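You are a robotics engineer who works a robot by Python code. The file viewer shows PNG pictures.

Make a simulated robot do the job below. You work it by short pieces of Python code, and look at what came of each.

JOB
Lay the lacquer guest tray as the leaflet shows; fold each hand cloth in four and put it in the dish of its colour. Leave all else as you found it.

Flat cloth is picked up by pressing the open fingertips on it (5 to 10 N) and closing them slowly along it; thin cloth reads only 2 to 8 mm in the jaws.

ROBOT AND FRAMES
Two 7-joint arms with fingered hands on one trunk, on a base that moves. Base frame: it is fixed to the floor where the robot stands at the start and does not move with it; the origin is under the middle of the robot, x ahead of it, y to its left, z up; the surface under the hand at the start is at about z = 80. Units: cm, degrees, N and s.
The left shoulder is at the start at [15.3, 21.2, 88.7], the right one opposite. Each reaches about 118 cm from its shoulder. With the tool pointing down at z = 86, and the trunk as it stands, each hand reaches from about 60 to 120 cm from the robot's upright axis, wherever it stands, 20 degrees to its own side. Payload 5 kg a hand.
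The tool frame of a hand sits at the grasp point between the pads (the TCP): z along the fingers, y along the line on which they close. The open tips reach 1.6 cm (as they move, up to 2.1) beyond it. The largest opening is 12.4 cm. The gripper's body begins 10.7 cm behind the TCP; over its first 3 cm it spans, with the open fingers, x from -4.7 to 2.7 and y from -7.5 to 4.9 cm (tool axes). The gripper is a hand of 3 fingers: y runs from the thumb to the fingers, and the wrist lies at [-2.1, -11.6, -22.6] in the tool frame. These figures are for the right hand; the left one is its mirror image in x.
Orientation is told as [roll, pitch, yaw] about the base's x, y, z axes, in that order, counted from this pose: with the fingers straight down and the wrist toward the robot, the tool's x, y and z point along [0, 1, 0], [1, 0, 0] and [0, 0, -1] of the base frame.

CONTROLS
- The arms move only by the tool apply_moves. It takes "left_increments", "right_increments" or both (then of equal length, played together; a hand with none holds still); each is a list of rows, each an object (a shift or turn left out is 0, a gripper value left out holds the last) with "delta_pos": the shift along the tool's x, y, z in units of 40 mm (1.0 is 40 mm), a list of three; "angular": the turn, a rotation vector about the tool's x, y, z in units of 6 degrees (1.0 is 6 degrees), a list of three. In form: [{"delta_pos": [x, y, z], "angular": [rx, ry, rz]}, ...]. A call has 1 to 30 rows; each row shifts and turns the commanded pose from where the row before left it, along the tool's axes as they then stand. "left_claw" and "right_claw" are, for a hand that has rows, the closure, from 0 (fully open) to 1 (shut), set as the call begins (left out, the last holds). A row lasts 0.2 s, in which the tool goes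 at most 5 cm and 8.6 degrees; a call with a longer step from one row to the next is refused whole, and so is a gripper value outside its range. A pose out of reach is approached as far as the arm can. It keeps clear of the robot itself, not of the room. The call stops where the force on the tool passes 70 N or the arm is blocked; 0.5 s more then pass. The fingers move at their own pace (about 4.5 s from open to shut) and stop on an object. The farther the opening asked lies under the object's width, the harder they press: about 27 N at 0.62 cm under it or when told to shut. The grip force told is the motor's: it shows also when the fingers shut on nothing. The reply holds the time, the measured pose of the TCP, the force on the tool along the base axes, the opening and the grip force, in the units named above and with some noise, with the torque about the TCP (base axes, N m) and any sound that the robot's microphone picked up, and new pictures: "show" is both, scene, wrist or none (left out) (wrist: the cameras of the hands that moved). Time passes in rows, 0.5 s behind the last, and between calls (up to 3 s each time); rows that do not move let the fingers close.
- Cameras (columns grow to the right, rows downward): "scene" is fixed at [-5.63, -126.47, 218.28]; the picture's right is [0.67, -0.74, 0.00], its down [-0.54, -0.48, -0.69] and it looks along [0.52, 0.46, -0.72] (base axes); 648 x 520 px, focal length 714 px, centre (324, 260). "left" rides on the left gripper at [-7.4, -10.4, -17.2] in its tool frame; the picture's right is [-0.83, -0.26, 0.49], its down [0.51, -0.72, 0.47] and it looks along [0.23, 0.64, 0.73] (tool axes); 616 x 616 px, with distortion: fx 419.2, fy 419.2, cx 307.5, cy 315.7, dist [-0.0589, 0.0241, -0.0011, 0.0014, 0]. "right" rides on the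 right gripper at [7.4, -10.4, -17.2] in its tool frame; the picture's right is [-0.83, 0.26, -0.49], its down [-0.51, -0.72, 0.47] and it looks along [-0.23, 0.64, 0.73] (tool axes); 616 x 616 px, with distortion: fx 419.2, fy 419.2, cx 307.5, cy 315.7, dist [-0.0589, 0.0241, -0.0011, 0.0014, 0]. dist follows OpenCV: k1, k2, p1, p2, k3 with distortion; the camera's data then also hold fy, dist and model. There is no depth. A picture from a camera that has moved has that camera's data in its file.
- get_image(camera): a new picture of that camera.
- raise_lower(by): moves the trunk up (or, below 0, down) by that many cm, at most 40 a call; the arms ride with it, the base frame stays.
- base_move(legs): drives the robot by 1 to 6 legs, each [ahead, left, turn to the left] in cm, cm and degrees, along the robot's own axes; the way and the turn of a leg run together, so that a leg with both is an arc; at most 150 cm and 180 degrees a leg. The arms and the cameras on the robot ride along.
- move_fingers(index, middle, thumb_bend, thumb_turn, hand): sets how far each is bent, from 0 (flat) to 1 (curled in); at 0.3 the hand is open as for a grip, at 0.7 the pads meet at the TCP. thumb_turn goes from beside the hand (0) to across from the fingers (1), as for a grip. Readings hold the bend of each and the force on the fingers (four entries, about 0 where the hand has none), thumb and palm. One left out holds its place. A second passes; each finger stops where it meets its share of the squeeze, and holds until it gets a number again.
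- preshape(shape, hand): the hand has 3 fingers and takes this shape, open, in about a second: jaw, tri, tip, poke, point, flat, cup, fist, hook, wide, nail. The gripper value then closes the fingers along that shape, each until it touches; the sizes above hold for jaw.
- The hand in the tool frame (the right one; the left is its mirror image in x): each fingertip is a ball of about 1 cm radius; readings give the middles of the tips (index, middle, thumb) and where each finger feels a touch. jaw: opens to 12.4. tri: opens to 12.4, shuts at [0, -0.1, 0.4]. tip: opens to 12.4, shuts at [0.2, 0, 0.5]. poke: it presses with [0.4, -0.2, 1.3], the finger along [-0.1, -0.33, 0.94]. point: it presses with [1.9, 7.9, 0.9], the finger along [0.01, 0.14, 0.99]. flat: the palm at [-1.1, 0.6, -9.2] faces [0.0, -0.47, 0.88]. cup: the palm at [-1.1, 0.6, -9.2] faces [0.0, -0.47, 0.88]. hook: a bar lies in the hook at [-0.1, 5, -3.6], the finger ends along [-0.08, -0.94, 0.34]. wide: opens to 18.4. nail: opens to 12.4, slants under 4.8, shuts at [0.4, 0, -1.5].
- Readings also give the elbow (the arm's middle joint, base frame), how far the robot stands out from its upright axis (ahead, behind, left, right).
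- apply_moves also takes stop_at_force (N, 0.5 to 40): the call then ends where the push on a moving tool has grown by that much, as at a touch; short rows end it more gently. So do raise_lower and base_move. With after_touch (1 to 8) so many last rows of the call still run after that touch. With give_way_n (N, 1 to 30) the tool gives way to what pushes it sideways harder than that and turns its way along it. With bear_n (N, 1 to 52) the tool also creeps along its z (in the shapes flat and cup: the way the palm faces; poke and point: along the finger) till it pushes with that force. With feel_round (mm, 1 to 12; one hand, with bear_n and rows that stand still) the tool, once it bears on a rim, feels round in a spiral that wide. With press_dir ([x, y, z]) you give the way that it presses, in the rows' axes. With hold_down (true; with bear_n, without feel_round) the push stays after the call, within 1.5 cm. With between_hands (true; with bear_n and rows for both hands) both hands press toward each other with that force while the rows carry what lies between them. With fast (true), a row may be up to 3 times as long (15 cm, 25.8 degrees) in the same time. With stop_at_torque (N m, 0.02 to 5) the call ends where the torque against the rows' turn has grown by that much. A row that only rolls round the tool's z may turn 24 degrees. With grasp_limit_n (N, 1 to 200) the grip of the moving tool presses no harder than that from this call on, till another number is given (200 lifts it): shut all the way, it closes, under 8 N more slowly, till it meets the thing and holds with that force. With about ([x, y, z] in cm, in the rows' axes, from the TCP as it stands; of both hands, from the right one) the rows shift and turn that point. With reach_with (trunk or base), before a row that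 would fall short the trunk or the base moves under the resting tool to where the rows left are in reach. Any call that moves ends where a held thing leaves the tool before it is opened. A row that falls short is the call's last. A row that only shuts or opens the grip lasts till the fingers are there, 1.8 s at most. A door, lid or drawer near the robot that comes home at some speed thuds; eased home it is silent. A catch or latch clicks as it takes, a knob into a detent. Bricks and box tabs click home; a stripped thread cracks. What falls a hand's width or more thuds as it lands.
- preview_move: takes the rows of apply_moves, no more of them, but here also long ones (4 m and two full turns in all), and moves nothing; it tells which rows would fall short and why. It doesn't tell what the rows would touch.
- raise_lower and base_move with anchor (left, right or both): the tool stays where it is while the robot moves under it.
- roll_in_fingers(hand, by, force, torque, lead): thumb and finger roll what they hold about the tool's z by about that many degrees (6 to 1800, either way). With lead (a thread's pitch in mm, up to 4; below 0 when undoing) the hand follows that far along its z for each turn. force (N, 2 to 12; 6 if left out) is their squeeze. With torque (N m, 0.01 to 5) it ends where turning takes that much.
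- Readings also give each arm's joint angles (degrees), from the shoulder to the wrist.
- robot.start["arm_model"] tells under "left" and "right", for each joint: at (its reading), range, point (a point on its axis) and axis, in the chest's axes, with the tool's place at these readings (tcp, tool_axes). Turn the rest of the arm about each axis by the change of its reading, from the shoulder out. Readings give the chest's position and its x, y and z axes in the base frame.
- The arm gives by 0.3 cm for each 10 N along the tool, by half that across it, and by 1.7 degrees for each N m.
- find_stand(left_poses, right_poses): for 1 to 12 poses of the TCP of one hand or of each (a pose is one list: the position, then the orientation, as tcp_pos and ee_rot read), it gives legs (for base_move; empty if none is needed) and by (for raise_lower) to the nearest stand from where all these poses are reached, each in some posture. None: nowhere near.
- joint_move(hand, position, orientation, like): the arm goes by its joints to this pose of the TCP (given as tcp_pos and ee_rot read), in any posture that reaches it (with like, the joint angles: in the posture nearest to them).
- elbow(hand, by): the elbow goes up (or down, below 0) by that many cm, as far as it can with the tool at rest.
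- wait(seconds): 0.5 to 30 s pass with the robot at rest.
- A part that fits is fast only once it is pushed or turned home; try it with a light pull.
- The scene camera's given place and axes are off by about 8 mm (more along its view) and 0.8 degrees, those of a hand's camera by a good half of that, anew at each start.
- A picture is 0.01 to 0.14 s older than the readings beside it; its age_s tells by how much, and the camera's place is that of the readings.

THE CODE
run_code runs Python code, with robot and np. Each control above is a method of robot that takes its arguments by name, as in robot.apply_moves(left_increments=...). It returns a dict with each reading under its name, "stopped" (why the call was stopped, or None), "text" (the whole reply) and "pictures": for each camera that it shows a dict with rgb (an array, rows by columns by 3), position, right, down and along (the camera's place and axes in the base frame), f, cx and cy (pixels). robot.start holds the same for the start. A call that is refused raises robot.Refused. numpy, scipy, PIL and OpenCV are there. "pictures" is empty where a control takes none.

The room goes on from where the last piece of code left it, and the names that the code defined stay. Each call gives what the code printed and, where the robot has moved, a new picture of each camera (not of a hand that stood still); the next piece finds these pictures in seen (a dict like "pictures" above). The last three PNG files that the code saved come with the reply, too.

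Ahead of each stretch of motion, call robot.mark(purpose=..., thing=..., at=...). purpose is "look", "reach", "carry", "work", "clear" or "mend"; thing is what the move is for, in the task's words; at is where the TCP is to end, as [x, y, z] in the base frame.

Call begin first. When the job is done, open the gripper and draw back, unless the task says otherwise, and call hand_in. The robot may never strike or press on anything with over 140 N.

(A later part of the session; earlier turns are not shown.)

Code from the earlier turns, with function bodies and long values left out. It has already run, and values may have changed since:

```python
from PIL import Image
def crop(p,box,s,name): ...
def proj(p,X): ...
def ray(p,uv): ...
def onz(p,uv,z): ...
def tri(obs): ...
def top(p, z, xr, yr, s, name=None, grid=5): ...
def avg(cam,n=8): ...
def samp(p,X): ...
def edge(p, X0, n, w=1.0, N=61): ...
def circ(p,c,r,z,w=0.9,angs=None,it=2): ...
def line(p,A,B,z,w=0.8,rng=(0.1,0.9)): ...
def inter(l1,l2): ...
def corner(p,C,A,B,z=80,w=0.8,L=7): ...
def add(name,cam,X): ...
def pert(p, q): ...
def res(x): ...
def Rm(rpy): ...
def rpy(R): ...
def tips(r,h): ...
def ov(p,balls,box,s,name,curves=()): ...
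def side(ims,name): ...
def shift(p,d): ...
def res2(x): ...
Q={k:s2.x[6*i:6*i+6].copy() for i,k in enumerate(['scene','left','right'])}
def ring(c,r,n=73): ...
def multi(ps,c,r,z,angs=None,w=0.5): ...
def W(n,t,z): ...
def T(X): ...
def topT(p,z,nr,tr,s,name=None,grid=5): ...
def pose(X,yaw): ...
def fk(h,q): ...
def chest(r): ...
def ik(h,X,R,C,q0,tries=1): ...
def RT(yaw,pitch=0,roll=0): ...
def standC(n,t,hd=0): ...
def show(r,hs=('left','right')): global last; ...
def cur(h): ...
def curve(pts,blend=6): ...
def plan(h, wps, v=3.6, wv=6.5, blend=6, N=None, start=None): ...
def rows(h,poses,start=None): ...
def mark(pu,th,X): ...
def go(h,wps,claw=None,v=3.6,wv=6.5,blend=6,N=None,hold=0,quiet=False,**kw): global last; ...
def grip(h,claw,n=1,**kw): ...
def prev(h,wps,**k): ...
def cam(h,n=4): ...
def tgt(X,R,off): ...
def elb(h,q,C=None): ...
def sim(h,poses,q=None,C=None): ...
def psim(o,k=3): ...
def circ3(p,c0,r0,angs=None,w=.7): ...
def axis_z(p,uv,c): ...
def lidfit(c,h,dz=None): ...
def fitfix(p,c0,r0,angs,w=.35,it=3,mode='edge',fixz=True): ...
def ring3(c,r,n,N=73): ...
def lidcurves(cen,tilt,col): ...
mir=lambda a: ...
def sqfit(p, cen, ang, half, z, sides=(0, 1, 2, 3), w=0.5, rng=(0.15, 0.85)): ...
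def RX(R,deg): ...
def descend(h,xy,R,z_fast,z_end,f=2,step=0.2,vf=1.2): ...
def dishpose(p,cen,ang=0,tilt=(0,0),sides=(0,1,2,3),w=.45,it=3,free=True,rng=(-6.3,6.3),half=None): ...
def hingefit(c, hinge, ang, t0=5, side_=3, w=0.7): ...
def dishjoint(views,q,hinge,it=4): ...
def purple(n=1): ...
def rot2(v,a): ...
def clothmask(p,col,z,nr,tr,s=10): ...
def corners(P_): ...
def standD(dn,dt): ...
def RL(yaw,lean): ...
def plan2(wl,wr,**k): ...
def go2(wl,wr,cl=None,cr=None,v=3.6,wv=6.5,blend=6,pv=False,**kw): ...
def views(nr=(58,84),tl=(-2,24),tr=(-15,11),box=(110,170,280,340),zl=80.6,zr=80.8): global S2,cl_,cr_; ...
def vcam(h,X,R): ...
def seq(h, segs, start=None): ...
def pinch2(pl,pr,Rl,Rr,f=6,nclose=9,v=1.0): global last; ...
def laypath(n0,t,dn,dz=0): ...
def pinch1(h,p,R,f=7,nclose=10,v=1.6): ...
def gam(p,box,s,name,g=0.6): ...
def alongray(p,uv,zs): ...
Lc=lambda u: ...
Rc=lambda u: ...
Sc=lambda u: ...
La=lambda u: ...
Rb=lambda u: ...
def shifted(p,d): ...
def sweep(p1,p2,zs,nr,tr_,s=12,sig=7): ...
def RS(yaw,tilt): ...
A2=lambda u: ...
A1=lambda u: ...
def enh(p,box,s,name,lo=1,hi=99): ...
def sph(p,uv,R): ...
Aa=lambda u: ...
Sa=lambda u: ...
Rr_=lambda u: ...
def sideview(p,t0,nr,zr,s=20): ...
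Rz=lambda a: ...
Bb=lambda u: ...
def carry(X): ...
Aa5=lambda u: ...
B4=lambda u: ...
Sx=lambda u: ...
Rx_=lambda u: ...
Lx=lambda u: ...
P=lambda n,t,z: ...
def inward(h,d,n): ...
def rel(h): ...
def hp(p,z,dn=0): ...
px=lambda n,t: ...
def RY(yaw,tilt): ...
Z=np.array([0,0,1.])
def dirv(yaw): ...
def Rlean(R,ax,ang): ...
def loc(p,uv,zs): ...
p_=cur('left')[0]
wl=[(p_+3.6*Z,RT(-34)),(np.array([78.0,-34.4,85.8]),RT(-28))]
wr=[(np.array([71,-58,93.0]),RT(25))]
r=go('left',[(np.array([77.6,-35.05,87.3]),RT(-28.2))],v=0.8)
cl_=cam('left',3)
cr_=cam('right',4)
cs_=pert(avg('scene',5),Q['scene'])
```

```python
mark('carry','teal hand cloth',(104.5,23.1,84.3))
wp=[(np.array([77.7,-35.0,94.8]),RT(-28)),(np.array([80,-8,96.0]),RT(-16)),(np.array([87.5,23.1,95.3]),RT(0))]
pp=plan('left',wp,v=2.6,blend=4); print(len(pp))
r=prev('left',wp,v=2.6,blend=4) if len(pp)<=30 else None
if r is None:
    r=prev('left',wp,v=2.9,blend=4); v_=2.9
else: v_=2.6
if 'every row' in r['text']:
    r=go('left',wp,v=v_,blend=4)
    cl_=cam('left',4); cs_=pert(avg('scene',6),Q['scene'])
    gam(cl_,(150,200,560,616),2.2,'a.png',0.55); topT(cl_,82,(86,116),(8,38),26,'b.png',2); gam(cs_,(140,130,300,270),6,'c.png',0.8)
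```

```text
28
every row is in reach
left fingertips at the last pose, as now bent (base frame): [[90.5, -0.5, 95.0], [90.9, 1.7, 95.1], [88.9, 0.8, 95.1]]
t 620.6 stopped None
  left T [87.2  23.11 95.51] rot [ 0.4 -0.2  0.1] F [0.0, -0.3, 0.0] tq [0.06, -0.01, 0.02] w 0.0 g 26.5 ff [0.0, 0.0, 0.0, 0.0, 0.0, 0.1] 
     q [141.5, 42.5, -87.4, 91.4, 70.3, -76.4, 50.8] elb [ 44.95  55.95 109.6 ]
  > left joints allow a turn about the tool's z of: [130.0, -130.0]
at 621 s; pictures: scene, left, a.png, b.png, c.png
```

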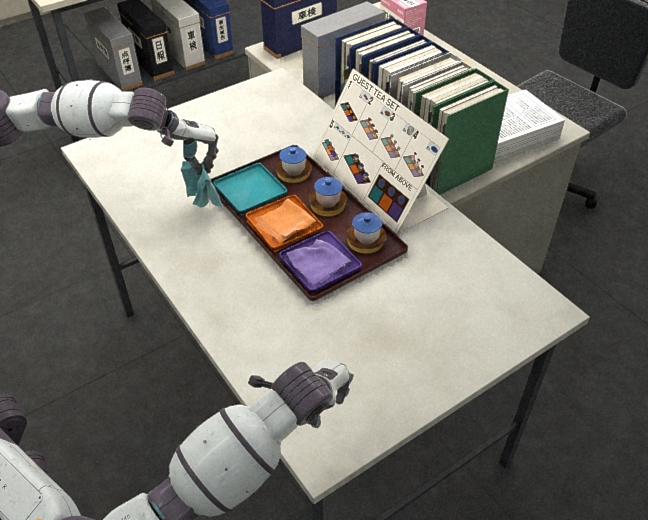

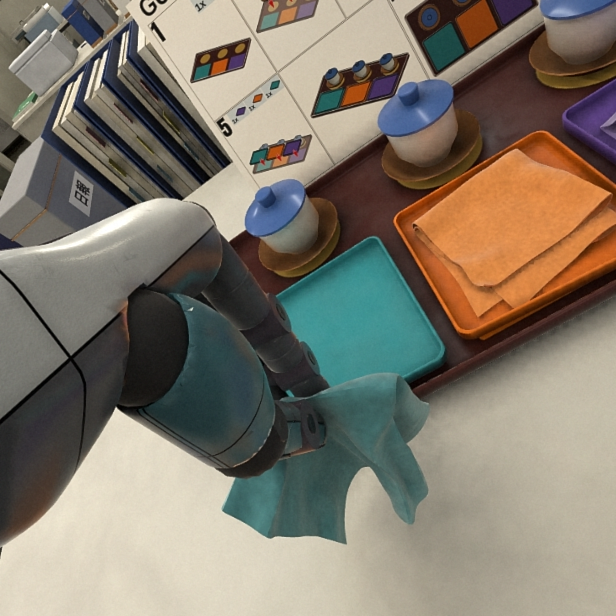

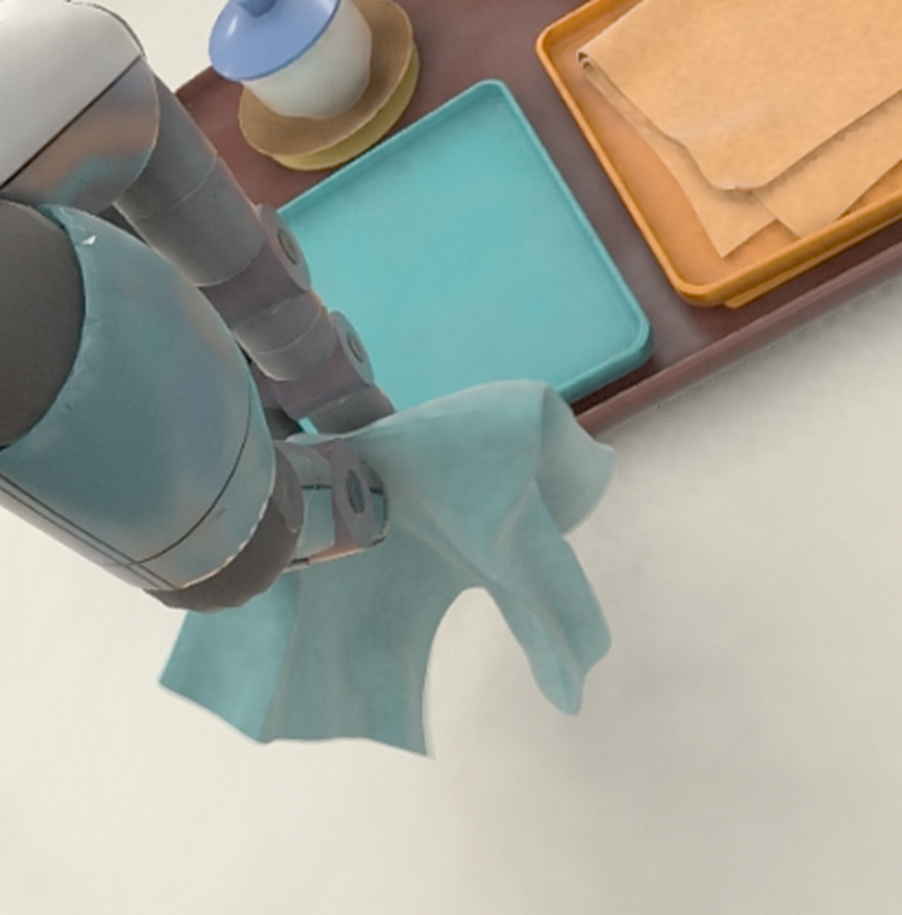

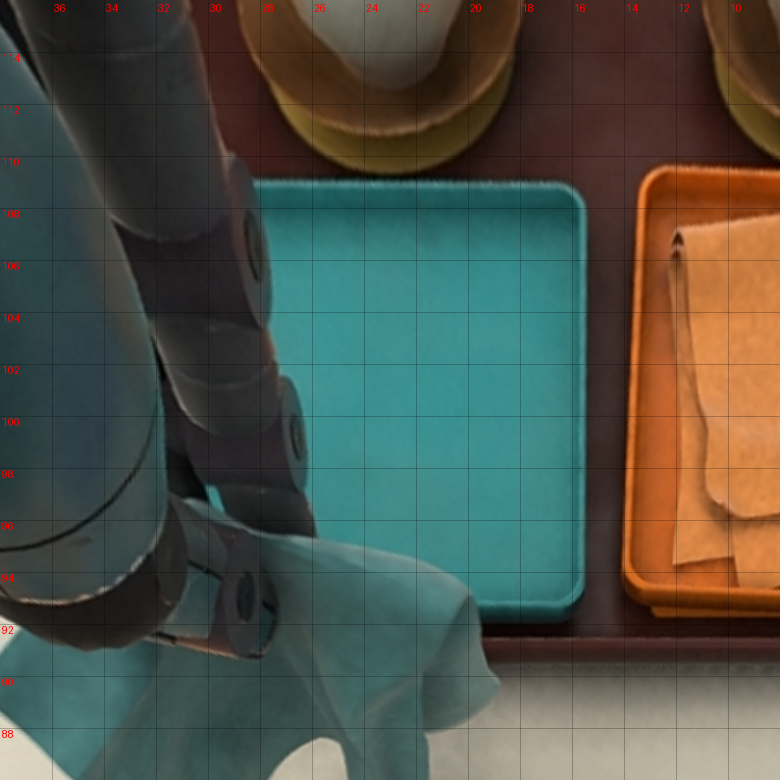

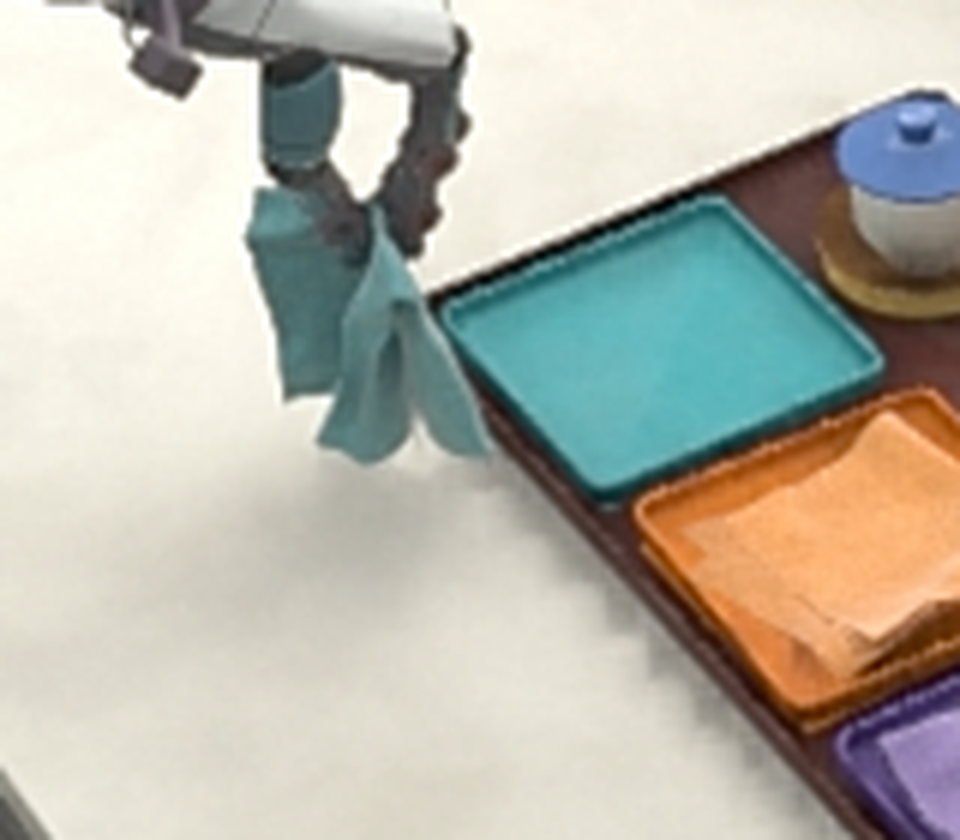

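```python
for uv in [(140+490/6,130+455/6),(140+318/6,130+441/6),(140+365/6,130+463/6),(140+284/6,130+401/6)]: alongray(cs_,uv,[83,84.5,86,88])
for uv in [(150+574/2.2,200+714/2.2),(150+610/2.2,200+640/2.2),(150+432/2.2,200+756/2.2),(150+160/2.2,200+683/2.2),(150+612/2.2,200+452/2.2)]: alongray(cl_,uv,[83,84.5,86,88,92,95])
X,e=tri([(cs_,(140+318/6,130+441/6)),(cl_,(150+574/2.2,200+714/2.2))]); print(T(X),e)
X,e=tri([(cs_,(140+284/6,130+401/6)),(cl_,(150+432/2.2,200+756/2.2))]); print(T(X),e)
```

```text
[89.2 18.9 83. ]    [88.5 17.3 84.5]    [87.8 15.7 86. ]    [86.9 13.6 88. ]
    [83.  24.5 83. ]    [82.3 22.8 84.5]    [81.7 21.2 86. ]    [80.9 19.  88. ]
    [84.1 21.8 83. ]    [83.4 20.2 84.5]    [82.8 18.6 86. ]    [81.9 16.4 88. ]
    [83. 28. 83.]    [82.3 26.3 84.5]    [81.7 24.7 86. ]    [80.9 22.4 88. ]
    [82.4 23.3 83. ]    [82.1 23.  84.5]    [81.8 22.6 86. ]    [81.4 22.  88. ]    [80.5 21.  92. ]    [79.9 20.2 95. ]
    [83.9 21.4 83. ]    [83.5 21.1 84.5]    [83.1 20.8 86. ]    [82.6 20.4 88. ]    [81.6 19.7 92. ]    [80.8 19.1 95. ]
    [82.9 28.2 83. ]    [82.6 27.5 84.5]    [82.2 26.9 86. ]    [81.8 26.1 88. ]    [80.9 24.4 92. ]    [80.2 23.1 95. ]
    [89.1 38.3 83. ]    [88.5 37.1 84.5]    [87.8 36.  86. ]    [87.  34.5 88. ]    [85.2 31.4 92. ]    [84.  29.1 95. ]
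    [89.2 18.8 83. ]    [88.6 18.6 84.5]    [87.9 18.4 86. ]    [87.  18.2 88. ]    [85.3 17.8 92. ]    [84.  17.5 95. ]
[82.23 22.95 84.41] [np.float64(0.14212047772003067), np.float64(0.14212047772003122)]
[83.   28.26 82.8 ] [np.float64(0.05299685265344077), np.float64(0.052996852653434345)]
at 621 s; pictures: none, as the robot has not moved
```

```python
mark('carry','teal hand cloth',(104.0,22.8,84.4))
tt=22.8
wp=[(np.array([87.8,23.0,93.2]),RT(0)),(np.array([91.5,tt,92.6]),RT(0)),(np.array([97,tt,89.7]),RT(0)),(np.array([102.3,tt,85.7]),RT(0)),(np.array([104.0,tt,84.4]),RT(0))]
r=prev('left',wp,v=1.05,blend=1.5)
if 'every row' in r['text']:
    r=go('left',wp,v=1.05,blend=1.5)
    cl_=cam('left',4); cs_=pert(avg('scene',8),Q['scene'])
    gam(cl_,(150,200,560,616),2.2,'a.png',0.6); topT(cl_,82,(88,114),(10,36),30,'b.png',2); topT(cs_,82,(88,114),(10,36),30,'c.png',2)
```

```text
every row is in reach
left fingertips at the last pose, as now bent (base frame): [[106.7, -5.0, 83.9], [107.1, -2.9, 84.0], [105.1, -3.7, 84.1]]
t 626.5 stopped None
  left T [104.08  22.74  84.39] rot [-0.3  0.   0.1] F [-0.3, 0.0, -0.3] tq [0.0, -0.07, 0.01] w 0.0 g 27.1 ff [0.1, 0.1, 0.0, 0.0, 0.0, 0.0] 
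     q [132.5, 25.9, -88.7, 55.9, 70.9, -61.9, 34.7] elb [ 52.52  43.97 104.1 ]
  > left joints allow a turn about the tool's z of: [50.0, -70.0]
at 627 s; pictures: scene, left, a.png, b.png, c.png
```

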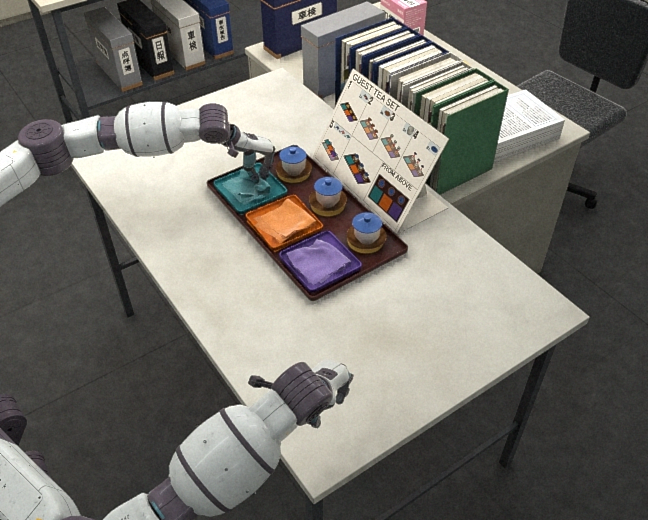

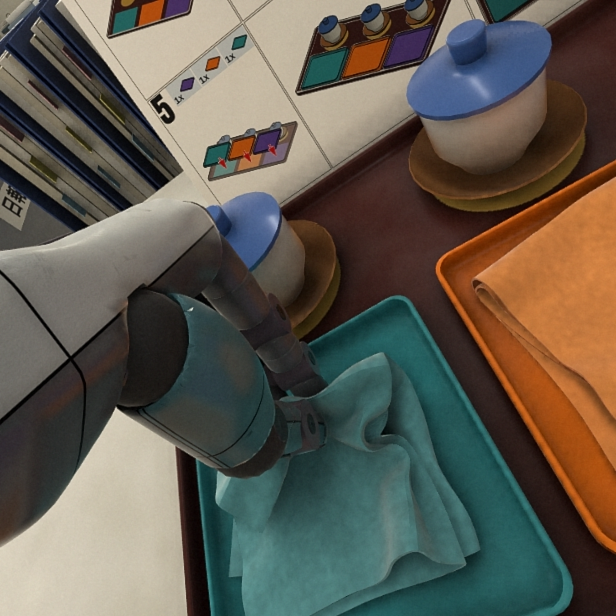

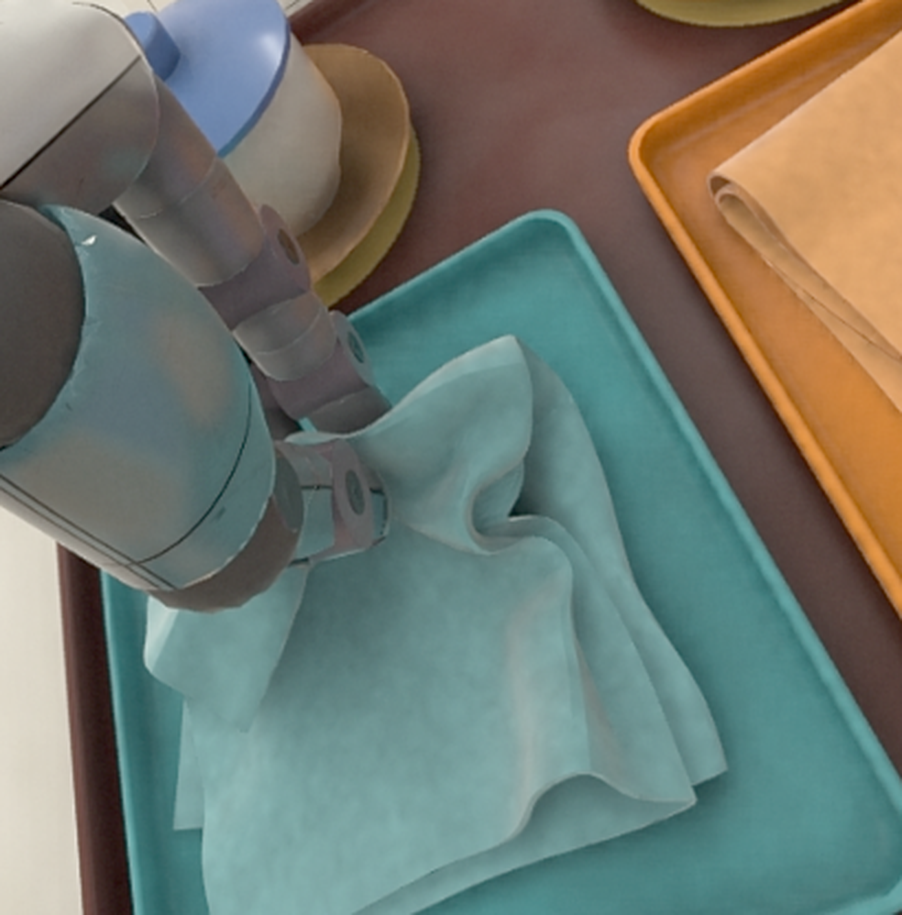

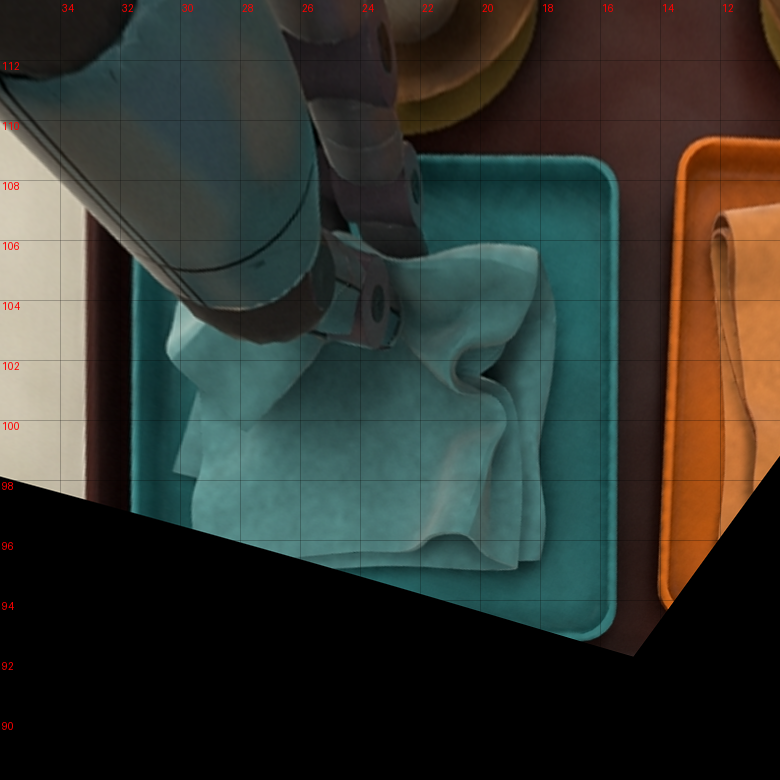

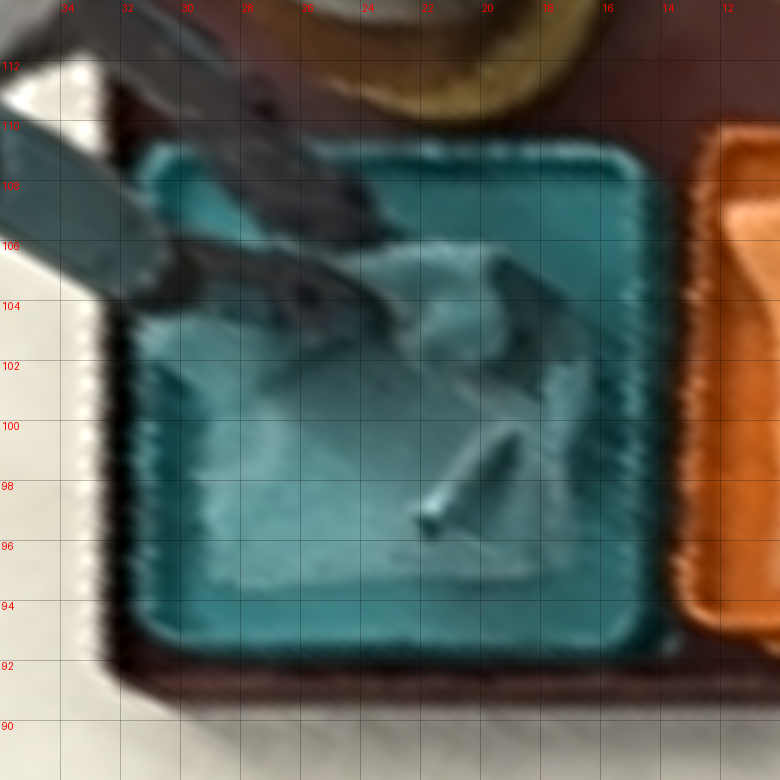

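```python
mark('clear','teal hand cloth',(104.7,23.2,84.5))
p_,R_=cur('left'); s_=np.cumsum([0,0,.2,.3,.3,.2,0])
r=robot.apply_moves(left_increments=rows('left',[(p_+a*np.array([0.65,0.4,0.1]),R_) for a in s_]),left_claw=0.76); show(r,('left',))
cl_=cam('left',4); cs_=pert(avg('scene',8),Q['scene'])
gam(cl_,(150,200,560,616),2.2,'a.png',0.6); topT(cl_,82,(88,114),(10,36),30,'b.png',2); topT(cs_,82,(88,114),(10,36),30,'c.png',2)
```

```text
t 628.8 stopped None
  left T [104.72  23.16  84.5 ] rot [-0.3  0.   0.1] F [0.1, -0.4, -0.3] tq [0.05, -0.04, 0.02] w 3.14 g 0.2 ff [0.0, 0.0, 0.1, 0.1, 0.0, 0.1] 
     q [132.4, 25.2, -88.2, 53.9, 71.3, -61.6, 33.1] elb [ 52.76  43.41 103.99]
  > left joints allow a turn about the tool's z of: [50.0, -70.0]
at 629 s; pictures: scene, left, a.png, b.png, c.png
```

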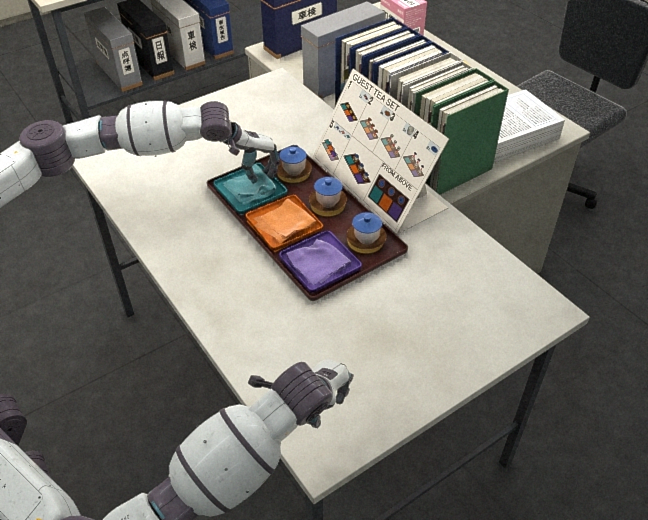

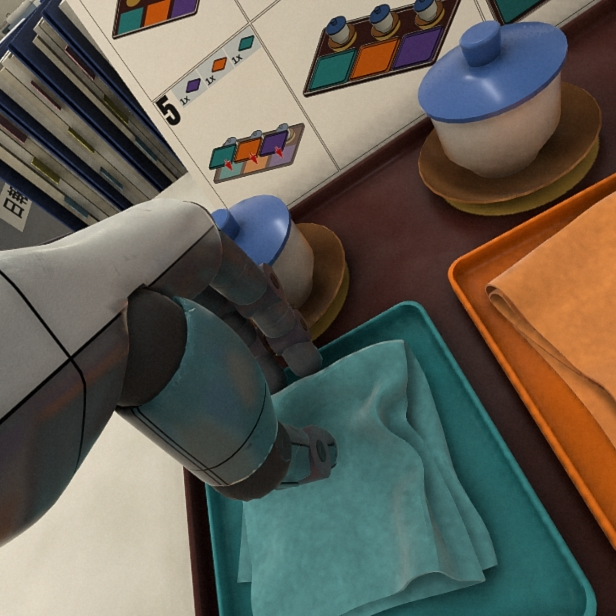

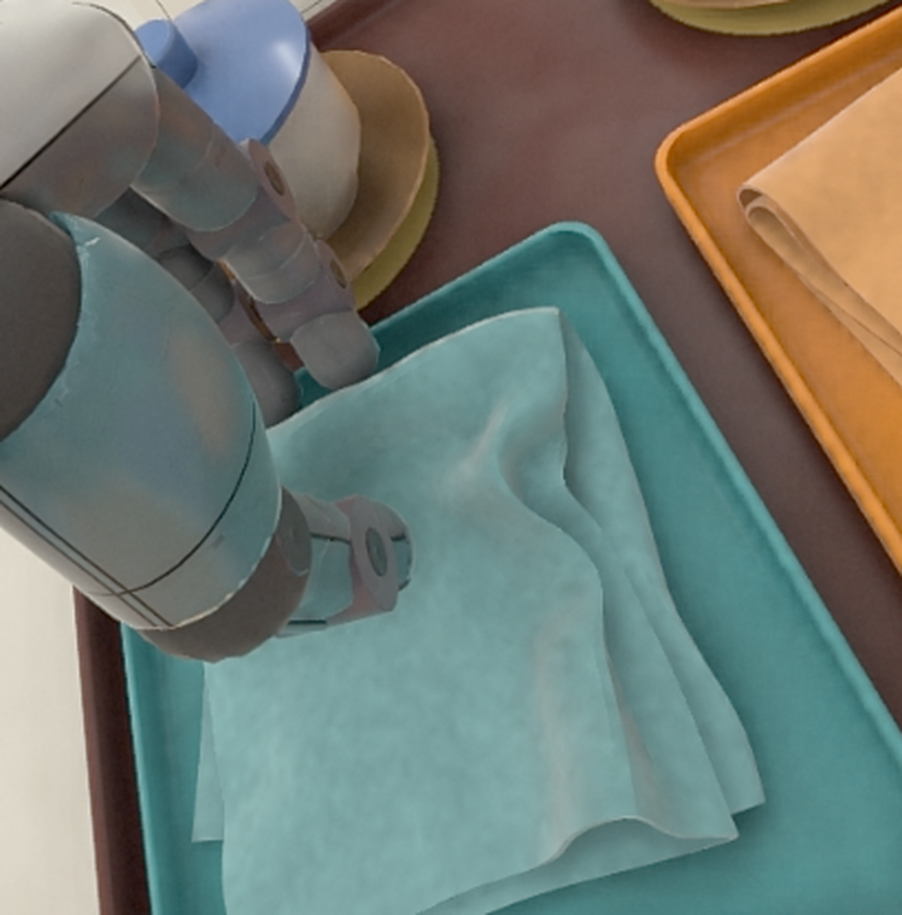

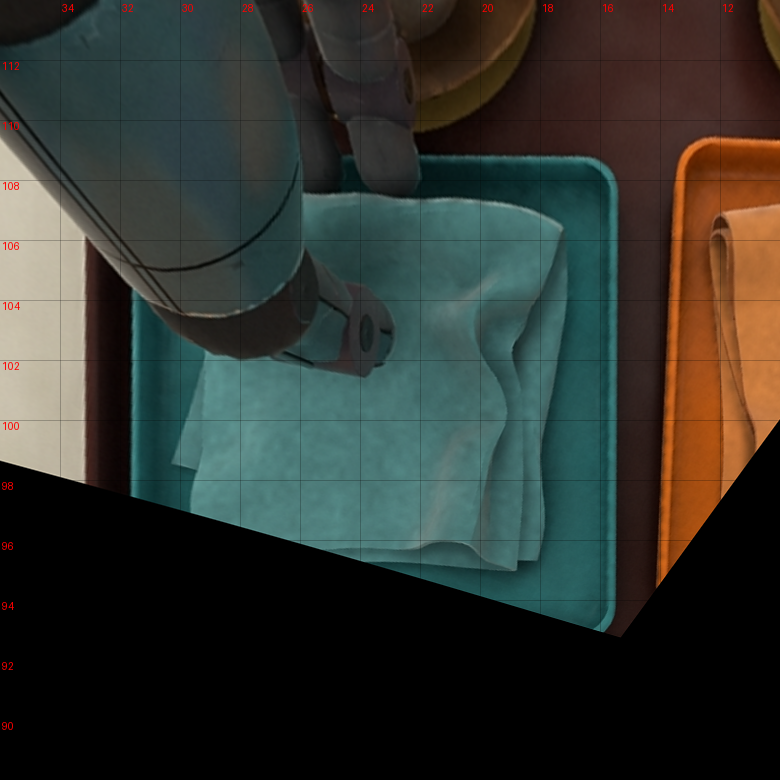

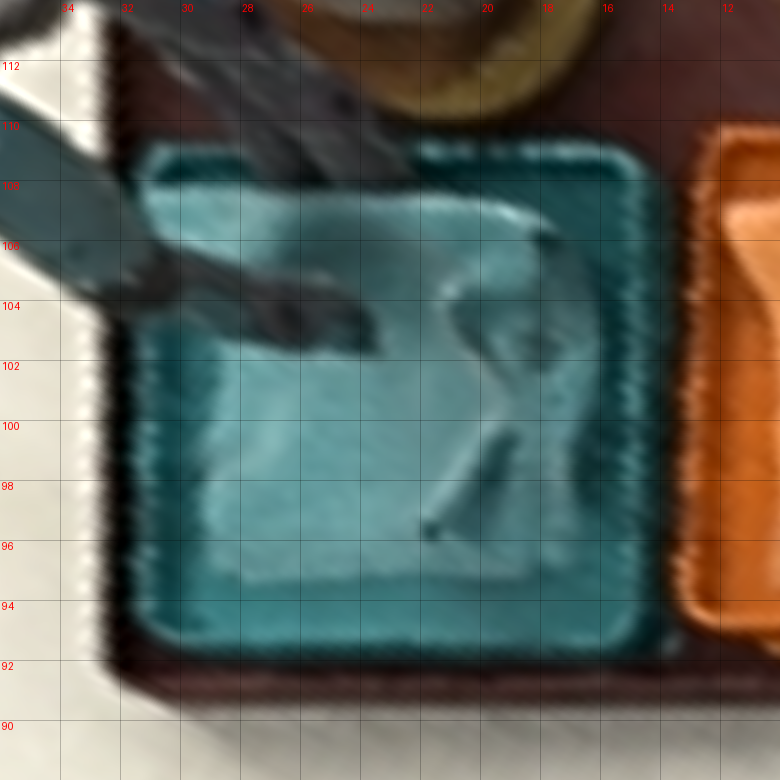

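```python
mark('clear','teal hand cloth',(100,25,90))
r=go('left',[(np.array([105.0,23.2,87.6]),RT(0)),(np.array([100,26.5,90.0]),RT(0))],v=1.1,blend=1.2)
cl_=cam('left',5); cs_=pert(avg('scene',8),Q['scene'])
gam(cl_,(230,230,616,616),2.4,'a.png',0.6); topT(cl_,82,(88,114),(10,36),30,'b.png',2); topT(cs_,82,(88,114),(10,36),30,'c.png',2)
```

```text
t 631.5 stopped None
  left T [99.98 26.5  90.  ] rot [ 0.1 -0.1  0. ] F [0.1, -0.2, 0.0] tq [0.03, -0.01, 0.0] w 3.14 g 0.1 ff [0.0, 0.1, 0.0, 0.0, 0.1, 0.0] 
     q [136.1, 33.2, -87.5, 66.0, 71.4, -66.8, 36.1] elb [ 49.72  49.53 106.48]
  > left joints allow a turn about the tool's z of: [70.0, -90.0]
at 631 s; pictures: scene, left, a.png, b.png, c.png
```

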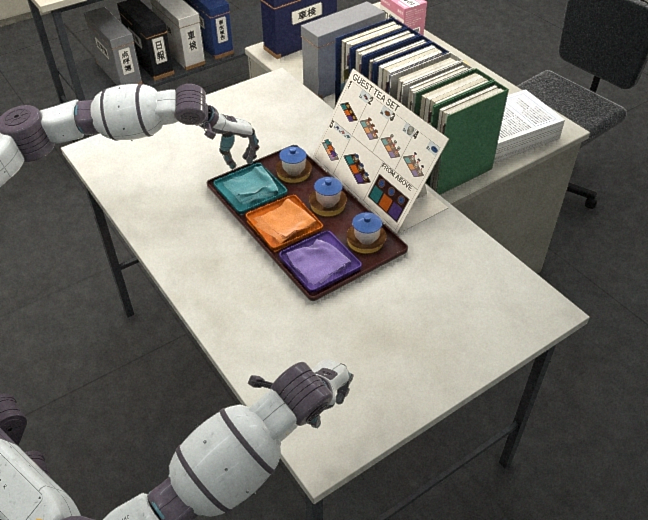

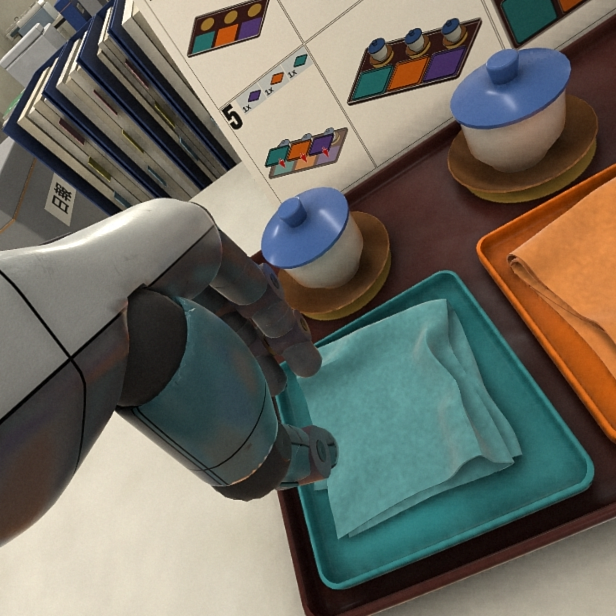

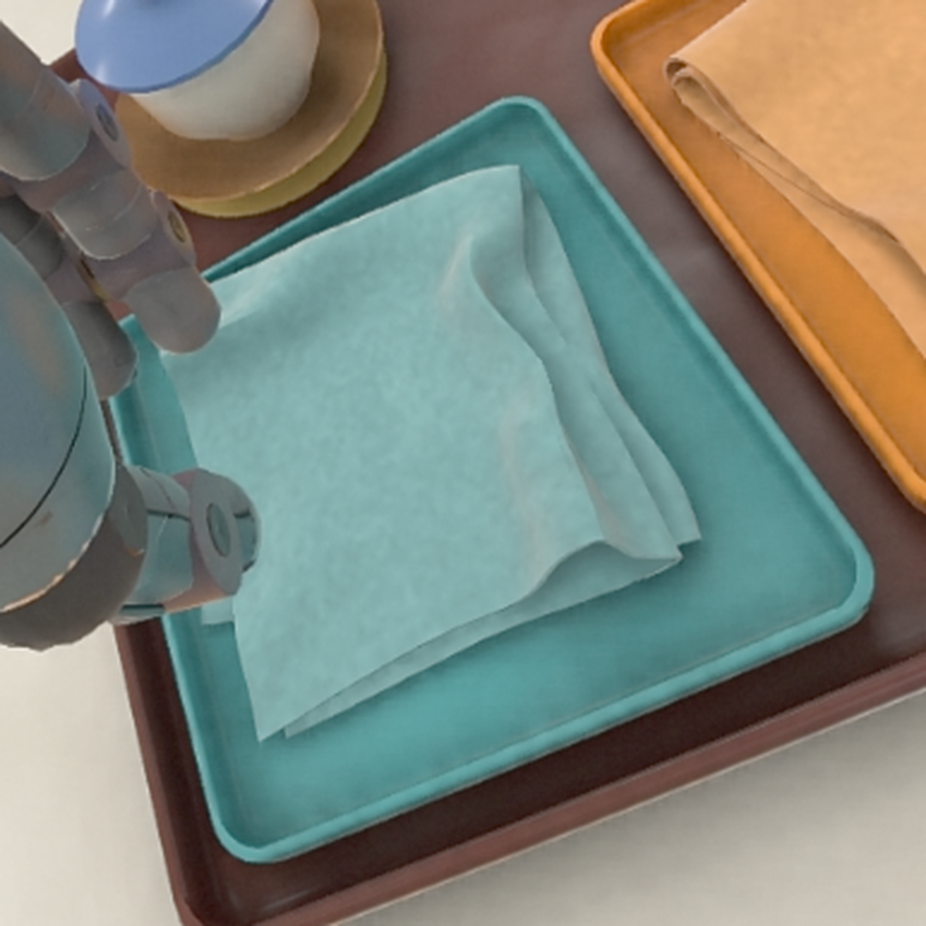

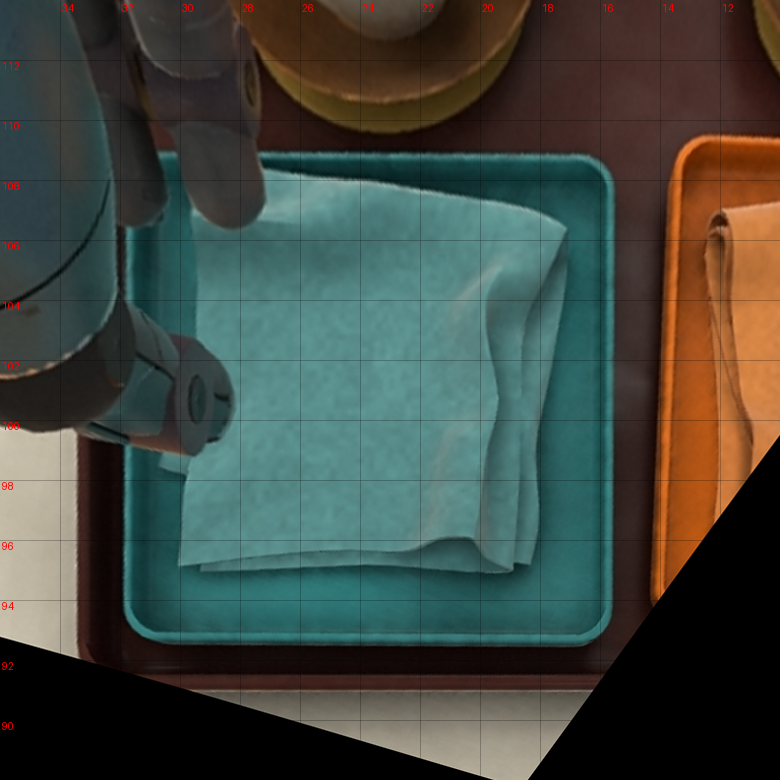

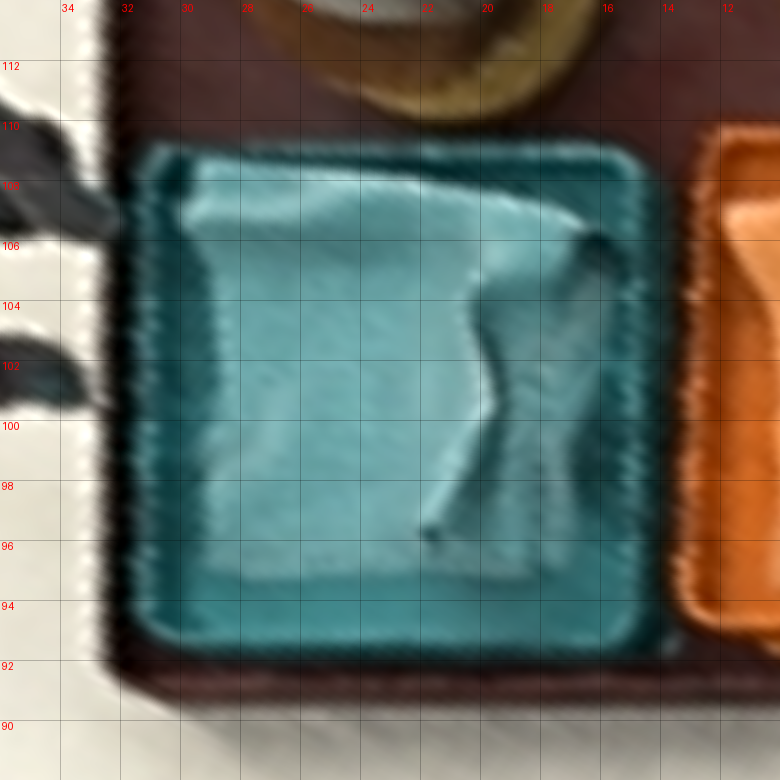

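```python
mark('work','teal hand cloth',(99.5,20.5,83.0))
r=go('left',[(np.array([99.6,22.2,86.0]),RT(0)),(np.array([99.5,20.8,84.2]),RT(0)),(np.array([99.5,20.5,83.4]),RT(0))],v=1.3,blend=1.2,quiet=True)
r=robot.apply_moves(left_increments=[{}]*5,bear_n=5); show(r,('left',))
mark('clear','teal hand cloth',(88,30,97))
r=go('left',[(np.array([99.5,20.5,87.5]),RT(0)),(np.array([93,24,93.0]),RT(0))],v=1.6,blend=2.5)
cl_=cam('left',5); cs_=pert(avg('scene',8),Q['scene'])
gam(cl_,(230,150,616,536),2.4,'a.png',0.6); topT(cl_,82,(88,114),(-4,36),24,'b.png',2); topT(cs_,82,(88,114),(-26,36),16,'c.png',2)
```

```text
t 634.7 stopped None
  left T [99.48 20.48 82.92] rot [ 0.1 -0.1  0.1] F [-0.2, -0.1, 3.9] tq [0.05, 0.1, 0.0] w 3.12 g 0.0 ff [0.1, 0.0, 0.0, 0.0, 0.0, 0.0] 
     q [131.7, 30.2, -89.2, 68.5, 66.3, -64.1, 43.8] elb [ 51.15  47.2  103.51]
  > left joints allow a turn about the tool's z of: [80.0, -90.0]
t 637.2 stopped None
  left T [93.11 24.11 92.72] rot [-0.1  0.2  0.1] F [-0.1, -0.2, -0.1] tq [0.02, -0.03, 0.01] w 3.1 g 0.1 ff [0.0, 0.0, 0.0, 0.1, 0.0, 0.0] 
     q [137.3, 38.4, -85.9, 80.5, 69.4, -72.7, 44.7] elb [ 47.33  53.14 107.5 ]
  > left joints allow a turn about the tool's z of: [100.0, -120.0]
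at 637 s; pictures: scene, left, a.png, b.png, c.png
```

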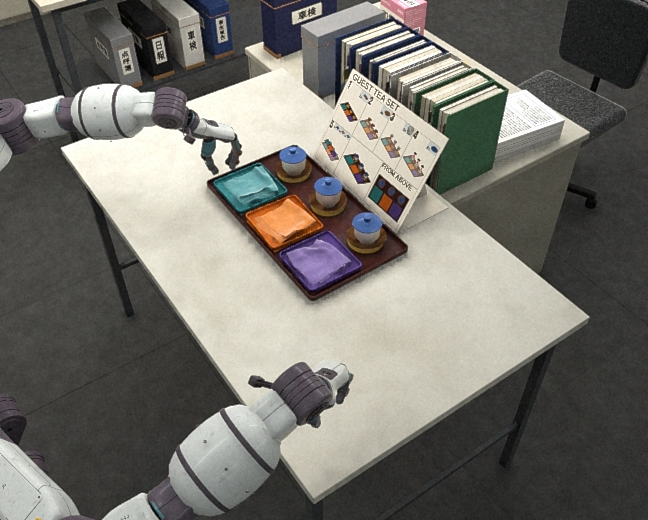

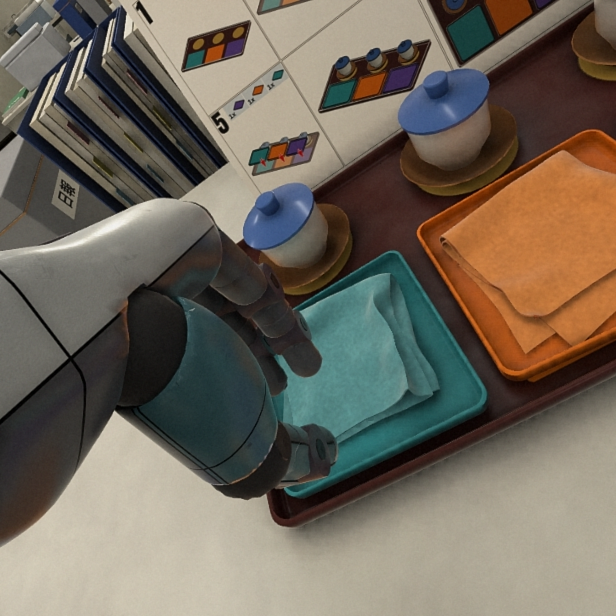

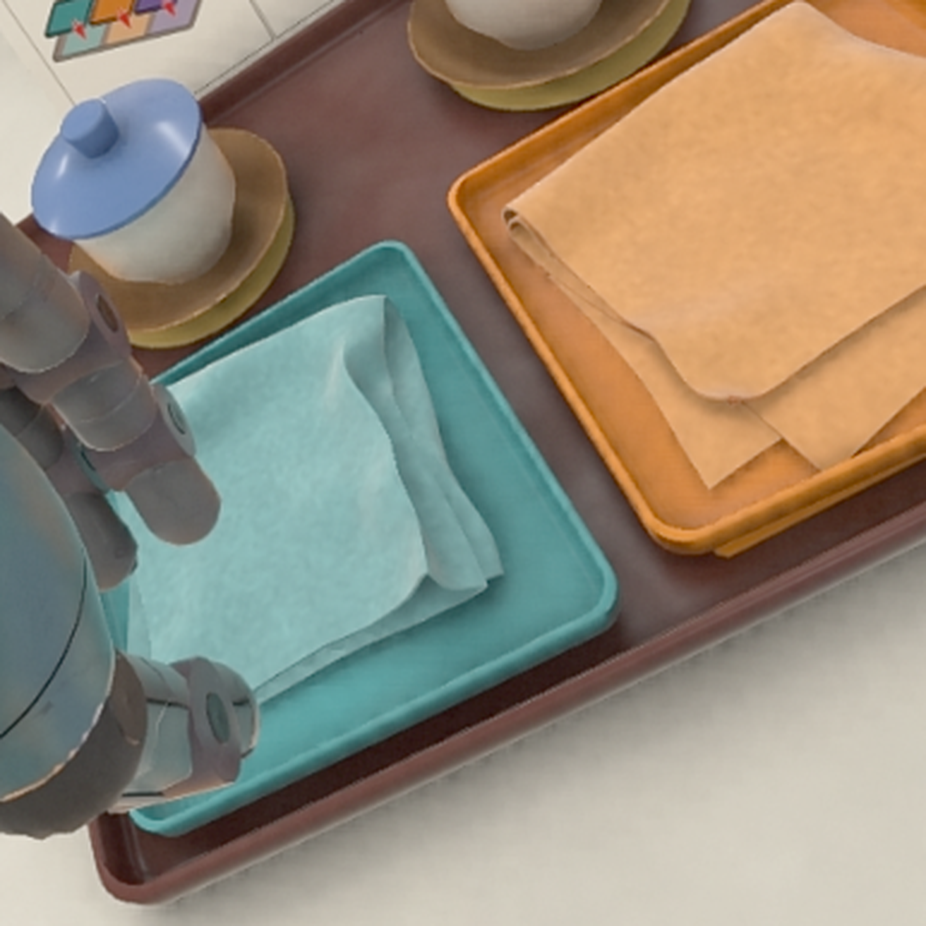

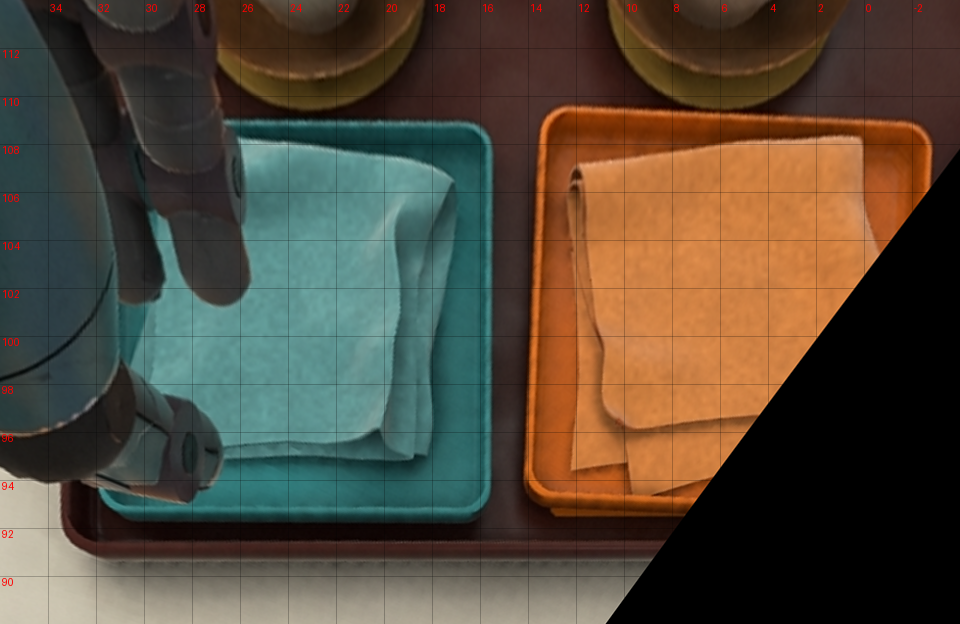

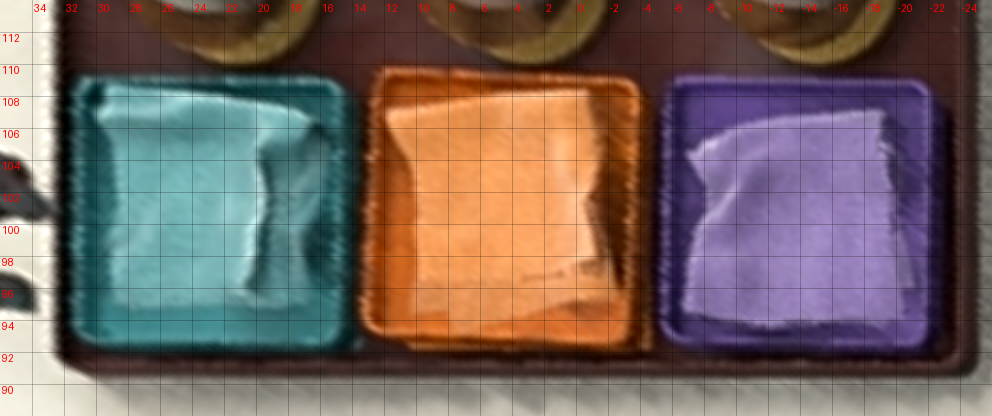

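```python
mark('clear','hand cloths and guest tray',(74,24,102))
a_=rows('left',plan('left',[(np.array([74,24,102.0]),RT(0))],v=2.4)); 
r=robot.apply_moves(left_increments=a_,right_increments=[{}]*len(a_),left_claw=0.0,right_claw=0.0); show(r)
cl_=cam('left',5); cr_=cam('right',5); cs_=pert(avg('scene',10),Q['scene'])
crop(cs_,(195,60,460,310),3.8,'a.png')
gam(cl_,(200,0,616,380),2.4,'b.png',0.65)
side([Image.fromarray(np.asarray(robot.start['pictures']['scene']['rgb']).astype(np.uint8)),Image.fromarray(np.asarray(cs_['rgb']).astype(np.uint8))],'c.png')
```

```text
t 639.8 stopped None
  left T [ 73.98  24.1  102.01] rot [-0.1 -0.3 -0.4] F [0.4, -0.3, 0.0] tq [0.06, 0.05, 0.0] w 12.18 g 0.0 ff [0.0, 0.0, 0.0, 0.1, 0.1, 0.0] 
     q [146.0, 51.8, -82.5, 109.8, 75.1, -85.7, 57.5] elb [ 38.89  61.71 111.69]
  right T [ 71.24 -58.09  92.95] rot [ 0.2 -0.3 25. ] F [0.0, 0.0, 0.2] tq [-0.02, 0.0, -0.01] w 11.89 g 0.1 ff [0.0, 0.0, 0.0, 0.0, 0.0, 0.0] 
     q [115.7, 79.4, -56.6, 82.5, 99.3, -75.0, -22.9] elb [ 19.71 -62.54 101.09]
  > left joints allow a turn about the tool's z of: [190.0, -110.0]
  > right joints allow a turn about the tool's z of: [110.0, -70.0]
at 640 s; pictures: scene, right, left, a.png, b.png, c.png
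```

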